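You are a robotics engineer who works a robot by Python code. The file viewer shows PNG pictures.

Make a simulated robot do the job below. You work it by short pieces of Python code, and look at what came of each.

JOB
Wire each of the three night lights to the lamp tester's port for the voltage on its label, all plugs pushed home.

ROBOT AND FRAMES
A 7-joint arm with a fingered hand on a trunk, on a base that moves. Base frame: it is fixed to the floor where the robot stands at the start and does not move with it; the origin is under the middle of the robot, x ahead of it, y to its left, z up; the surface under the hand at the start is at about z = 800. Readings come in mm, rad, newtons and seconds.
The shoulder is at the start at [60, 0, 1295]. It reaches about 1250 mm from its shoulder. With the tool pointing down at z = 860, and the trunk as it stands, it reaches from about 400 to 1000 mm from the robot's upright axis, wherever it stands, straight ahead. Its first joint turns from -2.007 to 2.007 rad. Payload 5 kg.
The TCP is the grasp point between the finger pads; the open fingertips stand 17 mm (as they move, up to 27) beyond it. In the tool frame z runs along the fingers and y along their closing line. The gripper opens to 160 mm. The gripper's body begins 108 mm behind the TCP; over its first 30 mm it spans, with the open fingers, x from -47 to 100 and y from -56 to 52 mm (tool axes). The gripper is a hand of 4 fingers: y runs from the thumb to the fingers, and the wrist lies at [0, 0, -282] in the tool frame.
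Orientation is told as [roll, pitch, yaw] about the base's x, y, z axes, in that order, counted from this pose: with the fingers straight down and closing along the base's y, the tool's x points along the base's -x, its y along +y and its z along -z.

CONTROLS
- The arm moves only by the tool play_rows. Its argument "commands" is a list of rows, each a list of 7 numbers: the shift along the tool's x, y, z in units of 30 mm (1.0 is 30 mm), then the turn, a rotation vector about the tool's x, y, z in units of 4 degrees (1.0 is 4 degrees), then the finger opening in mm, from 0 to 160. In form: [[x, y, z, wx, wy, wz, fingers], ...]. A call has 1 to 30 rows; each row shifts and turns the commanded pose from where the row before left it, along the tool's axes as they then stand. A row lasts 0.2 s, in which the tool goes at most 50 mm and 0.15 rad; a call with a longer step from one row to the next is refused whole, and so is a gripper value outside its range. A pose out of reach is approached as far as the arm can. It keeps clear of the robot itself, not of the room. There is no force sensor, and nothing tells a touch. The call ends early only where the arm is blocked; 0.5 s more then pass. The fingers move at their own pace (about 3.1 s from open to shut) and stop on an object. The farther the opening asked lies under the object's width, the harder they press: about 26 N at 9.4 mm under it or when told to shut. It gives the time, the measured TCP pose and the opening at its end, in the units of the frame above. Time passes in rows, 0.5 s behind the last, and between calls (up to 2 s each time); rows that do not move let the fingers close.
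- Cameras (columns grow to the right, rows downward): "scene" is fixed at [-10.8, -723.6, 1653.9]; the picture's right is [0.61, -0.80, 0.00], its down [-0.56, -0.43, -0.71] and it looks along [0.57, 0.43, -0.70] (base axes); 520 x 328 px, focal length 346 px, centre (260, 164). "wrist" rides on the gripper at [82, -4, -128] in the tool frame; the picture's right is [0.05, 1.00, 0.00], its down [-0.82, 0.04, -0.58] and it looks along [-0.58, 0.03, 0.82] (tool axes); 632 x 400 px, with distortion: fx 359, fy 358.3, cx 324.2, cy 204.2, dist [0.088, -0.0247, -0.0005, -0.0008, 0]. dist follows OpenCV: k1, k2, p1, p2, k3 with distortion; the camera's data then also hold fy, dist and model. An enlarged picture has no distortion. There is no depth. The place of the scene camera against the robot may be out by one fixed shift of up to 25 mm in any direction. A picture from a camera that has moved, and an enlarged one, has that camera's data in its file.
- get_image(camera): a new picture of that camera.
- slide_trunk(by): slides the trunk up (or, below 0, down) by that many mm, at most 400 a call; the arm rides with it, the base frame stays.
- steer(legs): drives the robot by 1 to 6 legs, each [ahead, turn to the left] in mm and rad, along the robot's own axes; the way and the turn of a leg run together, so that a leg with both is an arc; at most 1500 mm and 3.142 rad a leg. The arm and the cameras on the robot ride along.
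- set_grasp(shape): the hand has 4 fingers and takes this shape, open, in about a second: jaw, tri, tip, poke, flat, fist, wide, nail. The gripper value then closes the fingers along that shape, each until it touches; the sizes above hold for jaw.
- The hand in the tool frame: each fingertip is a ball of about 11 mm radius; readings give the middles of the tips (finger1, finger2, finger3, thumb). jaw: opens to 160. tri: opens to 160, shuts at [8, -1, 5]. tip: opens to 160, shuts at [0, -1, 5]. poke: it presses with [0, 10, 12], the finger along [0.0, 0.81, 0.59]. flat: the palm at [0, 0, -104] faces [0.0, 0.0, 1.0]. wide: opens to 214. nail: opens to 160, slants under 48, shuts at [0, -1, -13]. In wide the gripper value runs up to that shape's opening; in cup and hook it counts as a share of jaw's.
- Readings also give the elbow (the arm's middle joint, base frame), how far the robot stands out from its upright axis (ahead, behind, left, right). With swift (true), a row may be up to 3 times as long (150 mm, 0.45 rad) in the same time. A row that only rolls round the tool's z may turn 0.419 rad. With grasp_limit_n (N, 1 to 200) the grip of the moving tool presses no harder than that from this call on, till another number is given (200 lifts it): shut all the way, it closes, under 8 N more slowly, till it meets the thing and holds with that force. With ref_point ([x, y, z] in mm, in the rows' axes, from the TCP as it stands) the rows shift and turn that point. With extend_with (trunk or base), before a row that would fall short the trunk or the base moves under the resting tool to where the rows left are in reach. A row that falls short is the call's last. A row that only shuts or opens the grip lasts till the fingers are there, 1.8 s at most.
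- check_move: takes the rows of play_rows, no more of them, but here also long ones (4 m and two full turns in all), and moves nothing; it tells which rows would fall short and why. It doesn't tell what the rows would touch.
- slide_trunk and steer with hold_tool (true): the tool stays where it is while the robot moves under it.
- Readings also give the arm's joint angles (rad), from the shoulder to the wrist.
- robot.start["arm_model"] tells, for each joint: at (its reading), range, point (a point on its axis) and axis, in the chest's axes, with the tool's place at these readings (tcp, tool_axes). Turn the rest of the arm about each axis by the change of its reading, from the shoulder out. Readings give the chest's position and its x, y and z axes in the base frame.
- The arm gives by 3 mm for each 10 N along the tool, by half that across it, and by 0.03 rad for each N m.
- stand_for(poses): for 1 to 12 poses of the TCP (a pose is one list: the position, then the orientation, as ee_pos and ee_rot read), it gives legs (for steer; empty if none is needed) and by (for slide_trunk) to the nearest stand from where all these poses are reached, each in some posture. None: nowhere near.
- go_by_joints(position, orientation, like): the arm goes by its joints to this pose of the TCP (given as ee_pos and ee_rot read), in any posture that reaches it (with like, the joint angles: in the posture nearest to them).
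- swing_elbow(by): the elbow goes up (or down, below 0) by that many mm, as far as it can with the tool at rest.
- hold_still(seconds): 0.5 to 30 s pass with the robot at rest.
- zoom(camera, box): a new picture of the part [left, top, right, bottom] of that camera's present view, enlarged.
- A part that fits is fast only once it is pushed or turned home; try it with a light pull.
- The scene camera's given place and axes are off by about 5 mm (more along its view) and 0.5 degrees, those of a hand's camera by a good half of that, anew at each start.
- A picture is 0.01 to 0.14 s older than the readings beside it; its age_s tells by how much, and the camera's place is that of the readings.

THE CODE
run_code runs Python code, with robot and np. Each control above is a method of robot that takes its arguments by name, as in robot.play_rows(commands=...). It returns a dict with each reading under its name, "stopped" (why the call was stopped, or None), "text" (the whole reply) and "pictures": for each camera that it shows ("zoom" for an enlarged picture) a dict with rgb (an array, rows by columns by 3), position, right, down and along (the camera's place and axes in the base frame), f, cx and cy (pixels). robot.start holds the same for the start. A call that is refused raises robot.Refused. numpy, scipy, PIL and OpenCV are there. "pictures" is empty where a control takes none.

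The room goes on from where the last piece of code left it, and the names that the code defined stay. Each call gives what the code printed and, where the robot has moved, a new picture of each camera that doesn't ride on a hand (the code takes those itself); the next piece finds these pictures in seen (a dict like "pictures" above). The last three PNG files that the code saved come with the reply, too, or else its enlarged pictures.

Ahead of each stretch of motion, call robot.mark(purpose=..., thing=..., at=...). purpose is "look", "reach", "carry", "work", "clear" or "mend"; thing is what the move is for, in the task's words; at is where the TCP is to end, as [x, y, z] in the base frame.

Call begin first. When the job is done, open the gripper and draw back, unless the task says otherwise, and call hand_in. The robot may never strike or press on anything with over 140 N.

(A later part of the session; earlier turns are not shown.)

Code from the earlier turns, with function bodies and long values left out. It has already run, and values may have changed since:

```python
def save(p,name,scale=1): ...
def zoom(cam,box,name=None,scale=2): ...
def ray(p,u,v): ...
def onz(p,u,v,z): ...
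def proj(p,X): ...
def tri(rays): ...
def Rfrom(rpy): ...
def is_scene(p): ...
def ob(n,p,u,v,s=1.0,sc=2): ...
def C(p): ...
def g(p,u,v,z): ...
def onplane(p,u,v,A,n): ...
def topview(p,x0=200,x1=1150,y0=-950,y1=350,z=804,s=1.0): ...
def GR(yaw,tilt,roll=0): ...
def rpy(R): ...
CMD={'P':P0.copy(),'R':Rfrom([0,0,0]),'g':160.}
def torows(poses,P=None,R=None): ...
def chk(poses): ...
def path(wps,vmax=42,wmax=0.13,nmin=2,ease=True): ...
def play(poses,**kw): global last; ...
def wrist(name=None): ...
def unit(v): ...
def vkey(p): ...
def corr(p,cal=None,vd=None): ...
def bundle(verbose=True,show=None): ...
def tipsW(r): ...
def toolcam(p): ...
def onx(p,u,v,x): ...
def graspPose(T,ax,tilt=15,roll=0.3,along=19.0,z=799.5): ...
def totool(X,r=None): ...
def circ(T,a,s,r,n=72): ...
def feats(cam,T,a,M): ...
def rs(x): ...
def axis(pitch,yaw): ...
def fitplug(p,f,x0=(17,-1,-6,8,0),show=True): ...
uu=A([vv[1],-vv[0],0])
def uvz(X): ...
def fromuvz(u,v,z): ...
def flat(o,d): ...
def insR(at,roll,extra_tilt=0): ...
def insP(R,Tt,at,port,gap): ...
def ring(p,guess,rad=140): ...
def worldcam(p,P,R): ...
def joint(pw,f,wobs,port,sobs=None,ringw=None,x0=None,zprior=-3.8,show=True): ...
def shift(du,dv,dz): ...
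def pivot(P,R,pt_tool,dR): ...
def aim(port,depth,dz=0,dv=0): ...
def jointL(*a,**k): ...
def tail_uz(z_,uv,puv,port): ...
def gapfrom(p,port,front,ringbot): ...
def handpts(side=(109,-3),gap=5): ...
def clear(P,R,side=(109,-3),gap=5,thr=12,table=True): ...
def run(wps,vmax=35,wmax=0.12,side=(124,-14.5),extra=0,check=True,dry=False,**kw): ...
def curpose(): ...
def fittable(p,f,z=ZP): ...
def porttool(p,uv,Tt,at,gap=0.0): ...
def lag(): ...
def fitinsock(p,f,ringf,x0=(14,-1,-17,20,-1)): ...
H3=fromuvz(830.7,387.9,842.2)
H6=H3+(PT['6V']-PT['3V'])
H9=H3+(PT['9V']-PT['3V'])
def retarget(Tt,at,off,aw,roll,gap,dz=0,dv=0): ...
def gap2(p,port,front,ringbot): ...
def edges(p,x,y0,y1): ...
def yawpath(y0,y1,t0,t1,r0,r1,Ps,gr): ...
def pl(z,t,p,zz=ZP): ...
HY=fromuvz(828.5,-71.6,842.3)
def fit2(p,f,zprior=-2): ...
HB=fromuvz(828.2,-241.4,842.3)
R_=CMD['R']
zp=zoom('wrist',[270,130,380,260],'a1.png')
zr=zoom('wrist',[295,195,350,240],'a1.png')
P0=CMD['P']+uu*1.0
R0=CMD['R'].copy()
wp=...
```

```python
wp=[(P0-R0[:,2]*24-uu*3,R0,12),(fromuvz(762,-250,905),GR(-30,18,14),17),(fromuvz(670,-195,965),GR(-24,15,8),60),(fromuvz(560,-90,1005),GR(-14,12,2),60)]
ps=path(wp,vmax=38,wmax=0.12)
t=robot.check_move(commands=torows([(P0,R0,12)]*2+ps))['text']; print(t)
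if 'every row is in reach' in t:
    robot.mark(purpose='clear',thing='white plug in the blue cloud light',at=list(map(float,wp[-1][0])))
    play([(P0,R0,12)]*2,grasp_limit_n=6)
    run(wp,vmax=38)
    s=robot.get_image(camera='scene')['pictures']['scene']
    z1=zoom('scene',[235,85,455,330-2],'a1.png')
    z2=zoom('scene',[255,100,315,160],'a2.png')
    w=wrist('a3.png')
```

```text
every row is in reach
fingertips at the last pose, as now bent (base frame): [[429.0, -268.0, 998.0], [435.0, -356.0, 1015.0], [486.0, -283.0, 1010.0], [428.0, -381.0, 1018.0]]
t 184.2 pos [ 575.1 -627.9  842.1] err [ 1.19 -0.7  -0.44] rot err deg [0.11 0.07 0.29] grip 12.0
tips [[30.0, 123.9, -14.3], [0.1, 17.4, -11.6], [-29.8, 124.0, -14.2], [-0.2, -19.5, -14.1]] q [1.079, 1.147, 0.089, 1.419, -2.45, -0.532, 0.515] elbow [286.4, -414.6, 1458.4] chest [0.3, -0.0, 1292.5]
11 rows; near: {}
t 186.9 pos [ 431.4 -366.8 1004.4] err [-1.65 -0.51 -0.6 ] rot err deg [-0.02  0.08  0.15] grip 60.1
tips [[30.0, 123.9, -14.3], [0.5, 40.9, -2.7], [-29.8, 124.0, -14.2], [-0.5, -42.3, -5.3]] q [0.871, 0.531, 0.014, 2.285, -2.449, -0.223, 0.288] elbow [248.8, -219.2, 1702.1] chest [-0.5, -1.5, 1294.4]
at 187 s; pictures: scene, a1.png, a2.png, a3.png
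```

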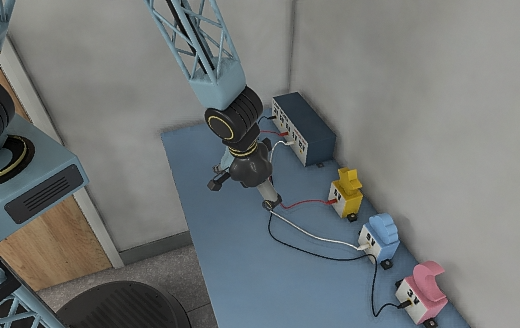

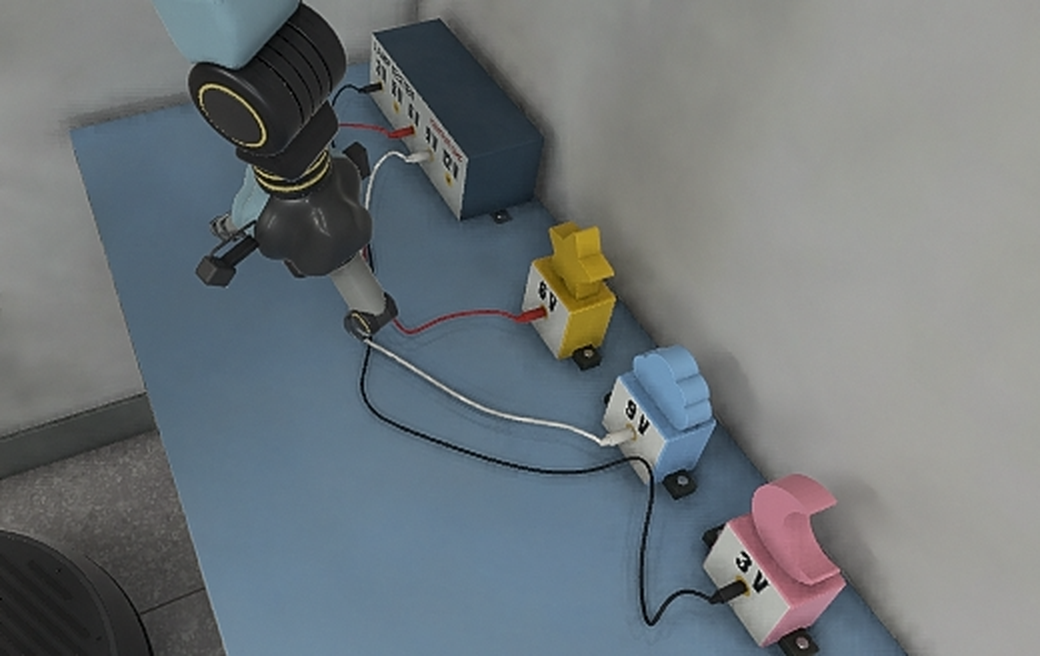

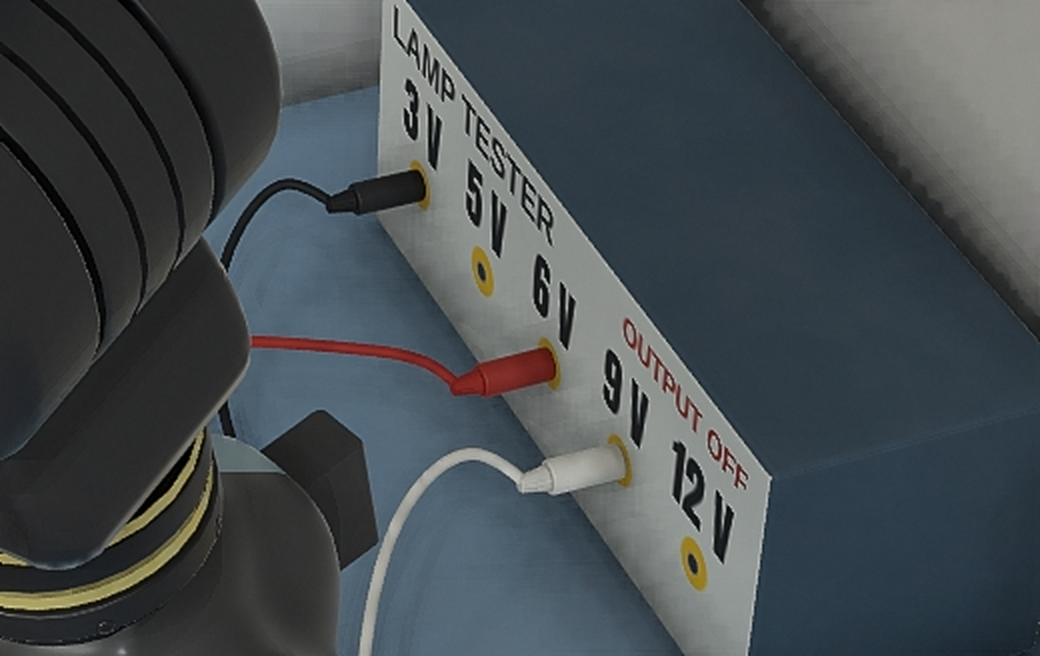

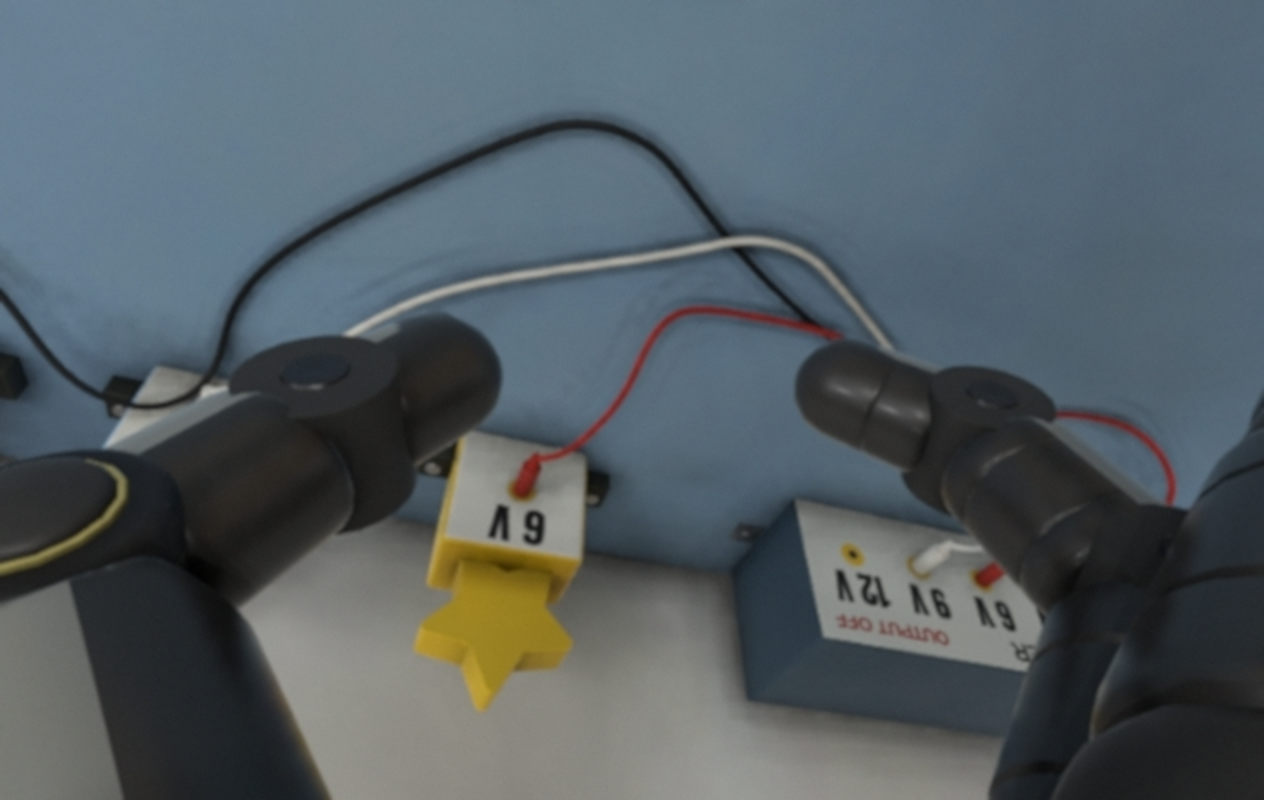

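```python
from PIL import Image, ImageDraw
sc=C(s)
rays={'T3':None}
holes={'tester 3V':H3,'tester 6V':H6,'tester 9V':H9,'star':HY,'cloud':HB,'moon':fromuvz(826.4,-411.3,842.4)}
tiles=[];ZS={}
for k,H in holes.items():
    c=proj(sc,H-uu*17)
    z=robot.zoom(camera='scene',box=[int(c[0]-16),int(c[1]-10),int(c[0]+16),int(c[1]+10)])['pictures']['zoom']; ZS[k]=z
    im=Image.fromarray(np.asarray(z['rgb']).astype(np.uint8)); ImageDraw.Draw(im).text((5,5),k,fill=(255,255,0)); tiles.append(im)
W_,H_=tiles[0].size
M_=Image.new('RGB',(W_*3,H_*2))
for i,t_ in enumerate(tiles): M_.paste(t_,((i%3)*W_,(i//3)*H_))
M_.save('a1.png'); print(W_,H_)
```

```text
520 328
at 187 s; pictures: a1.png
```

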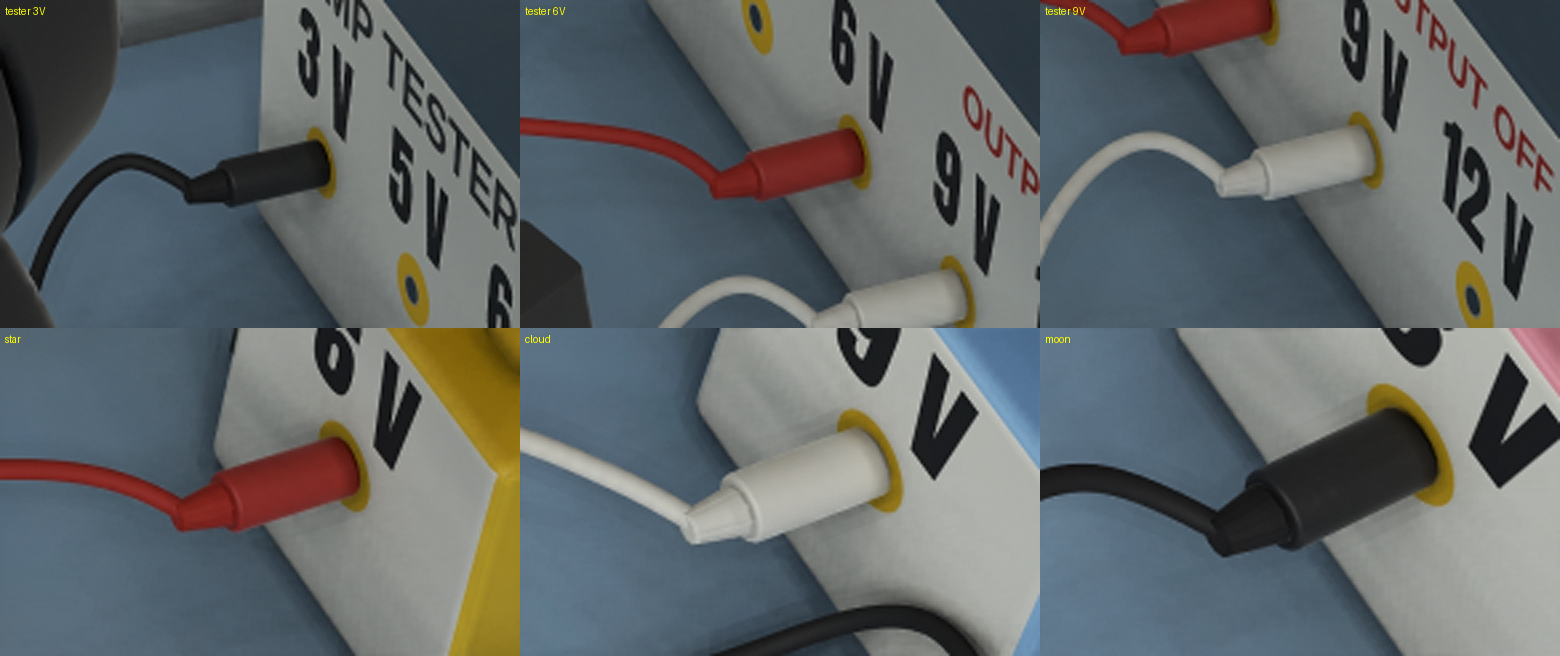

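Request:
hand_in()

```text
Handed in.
```

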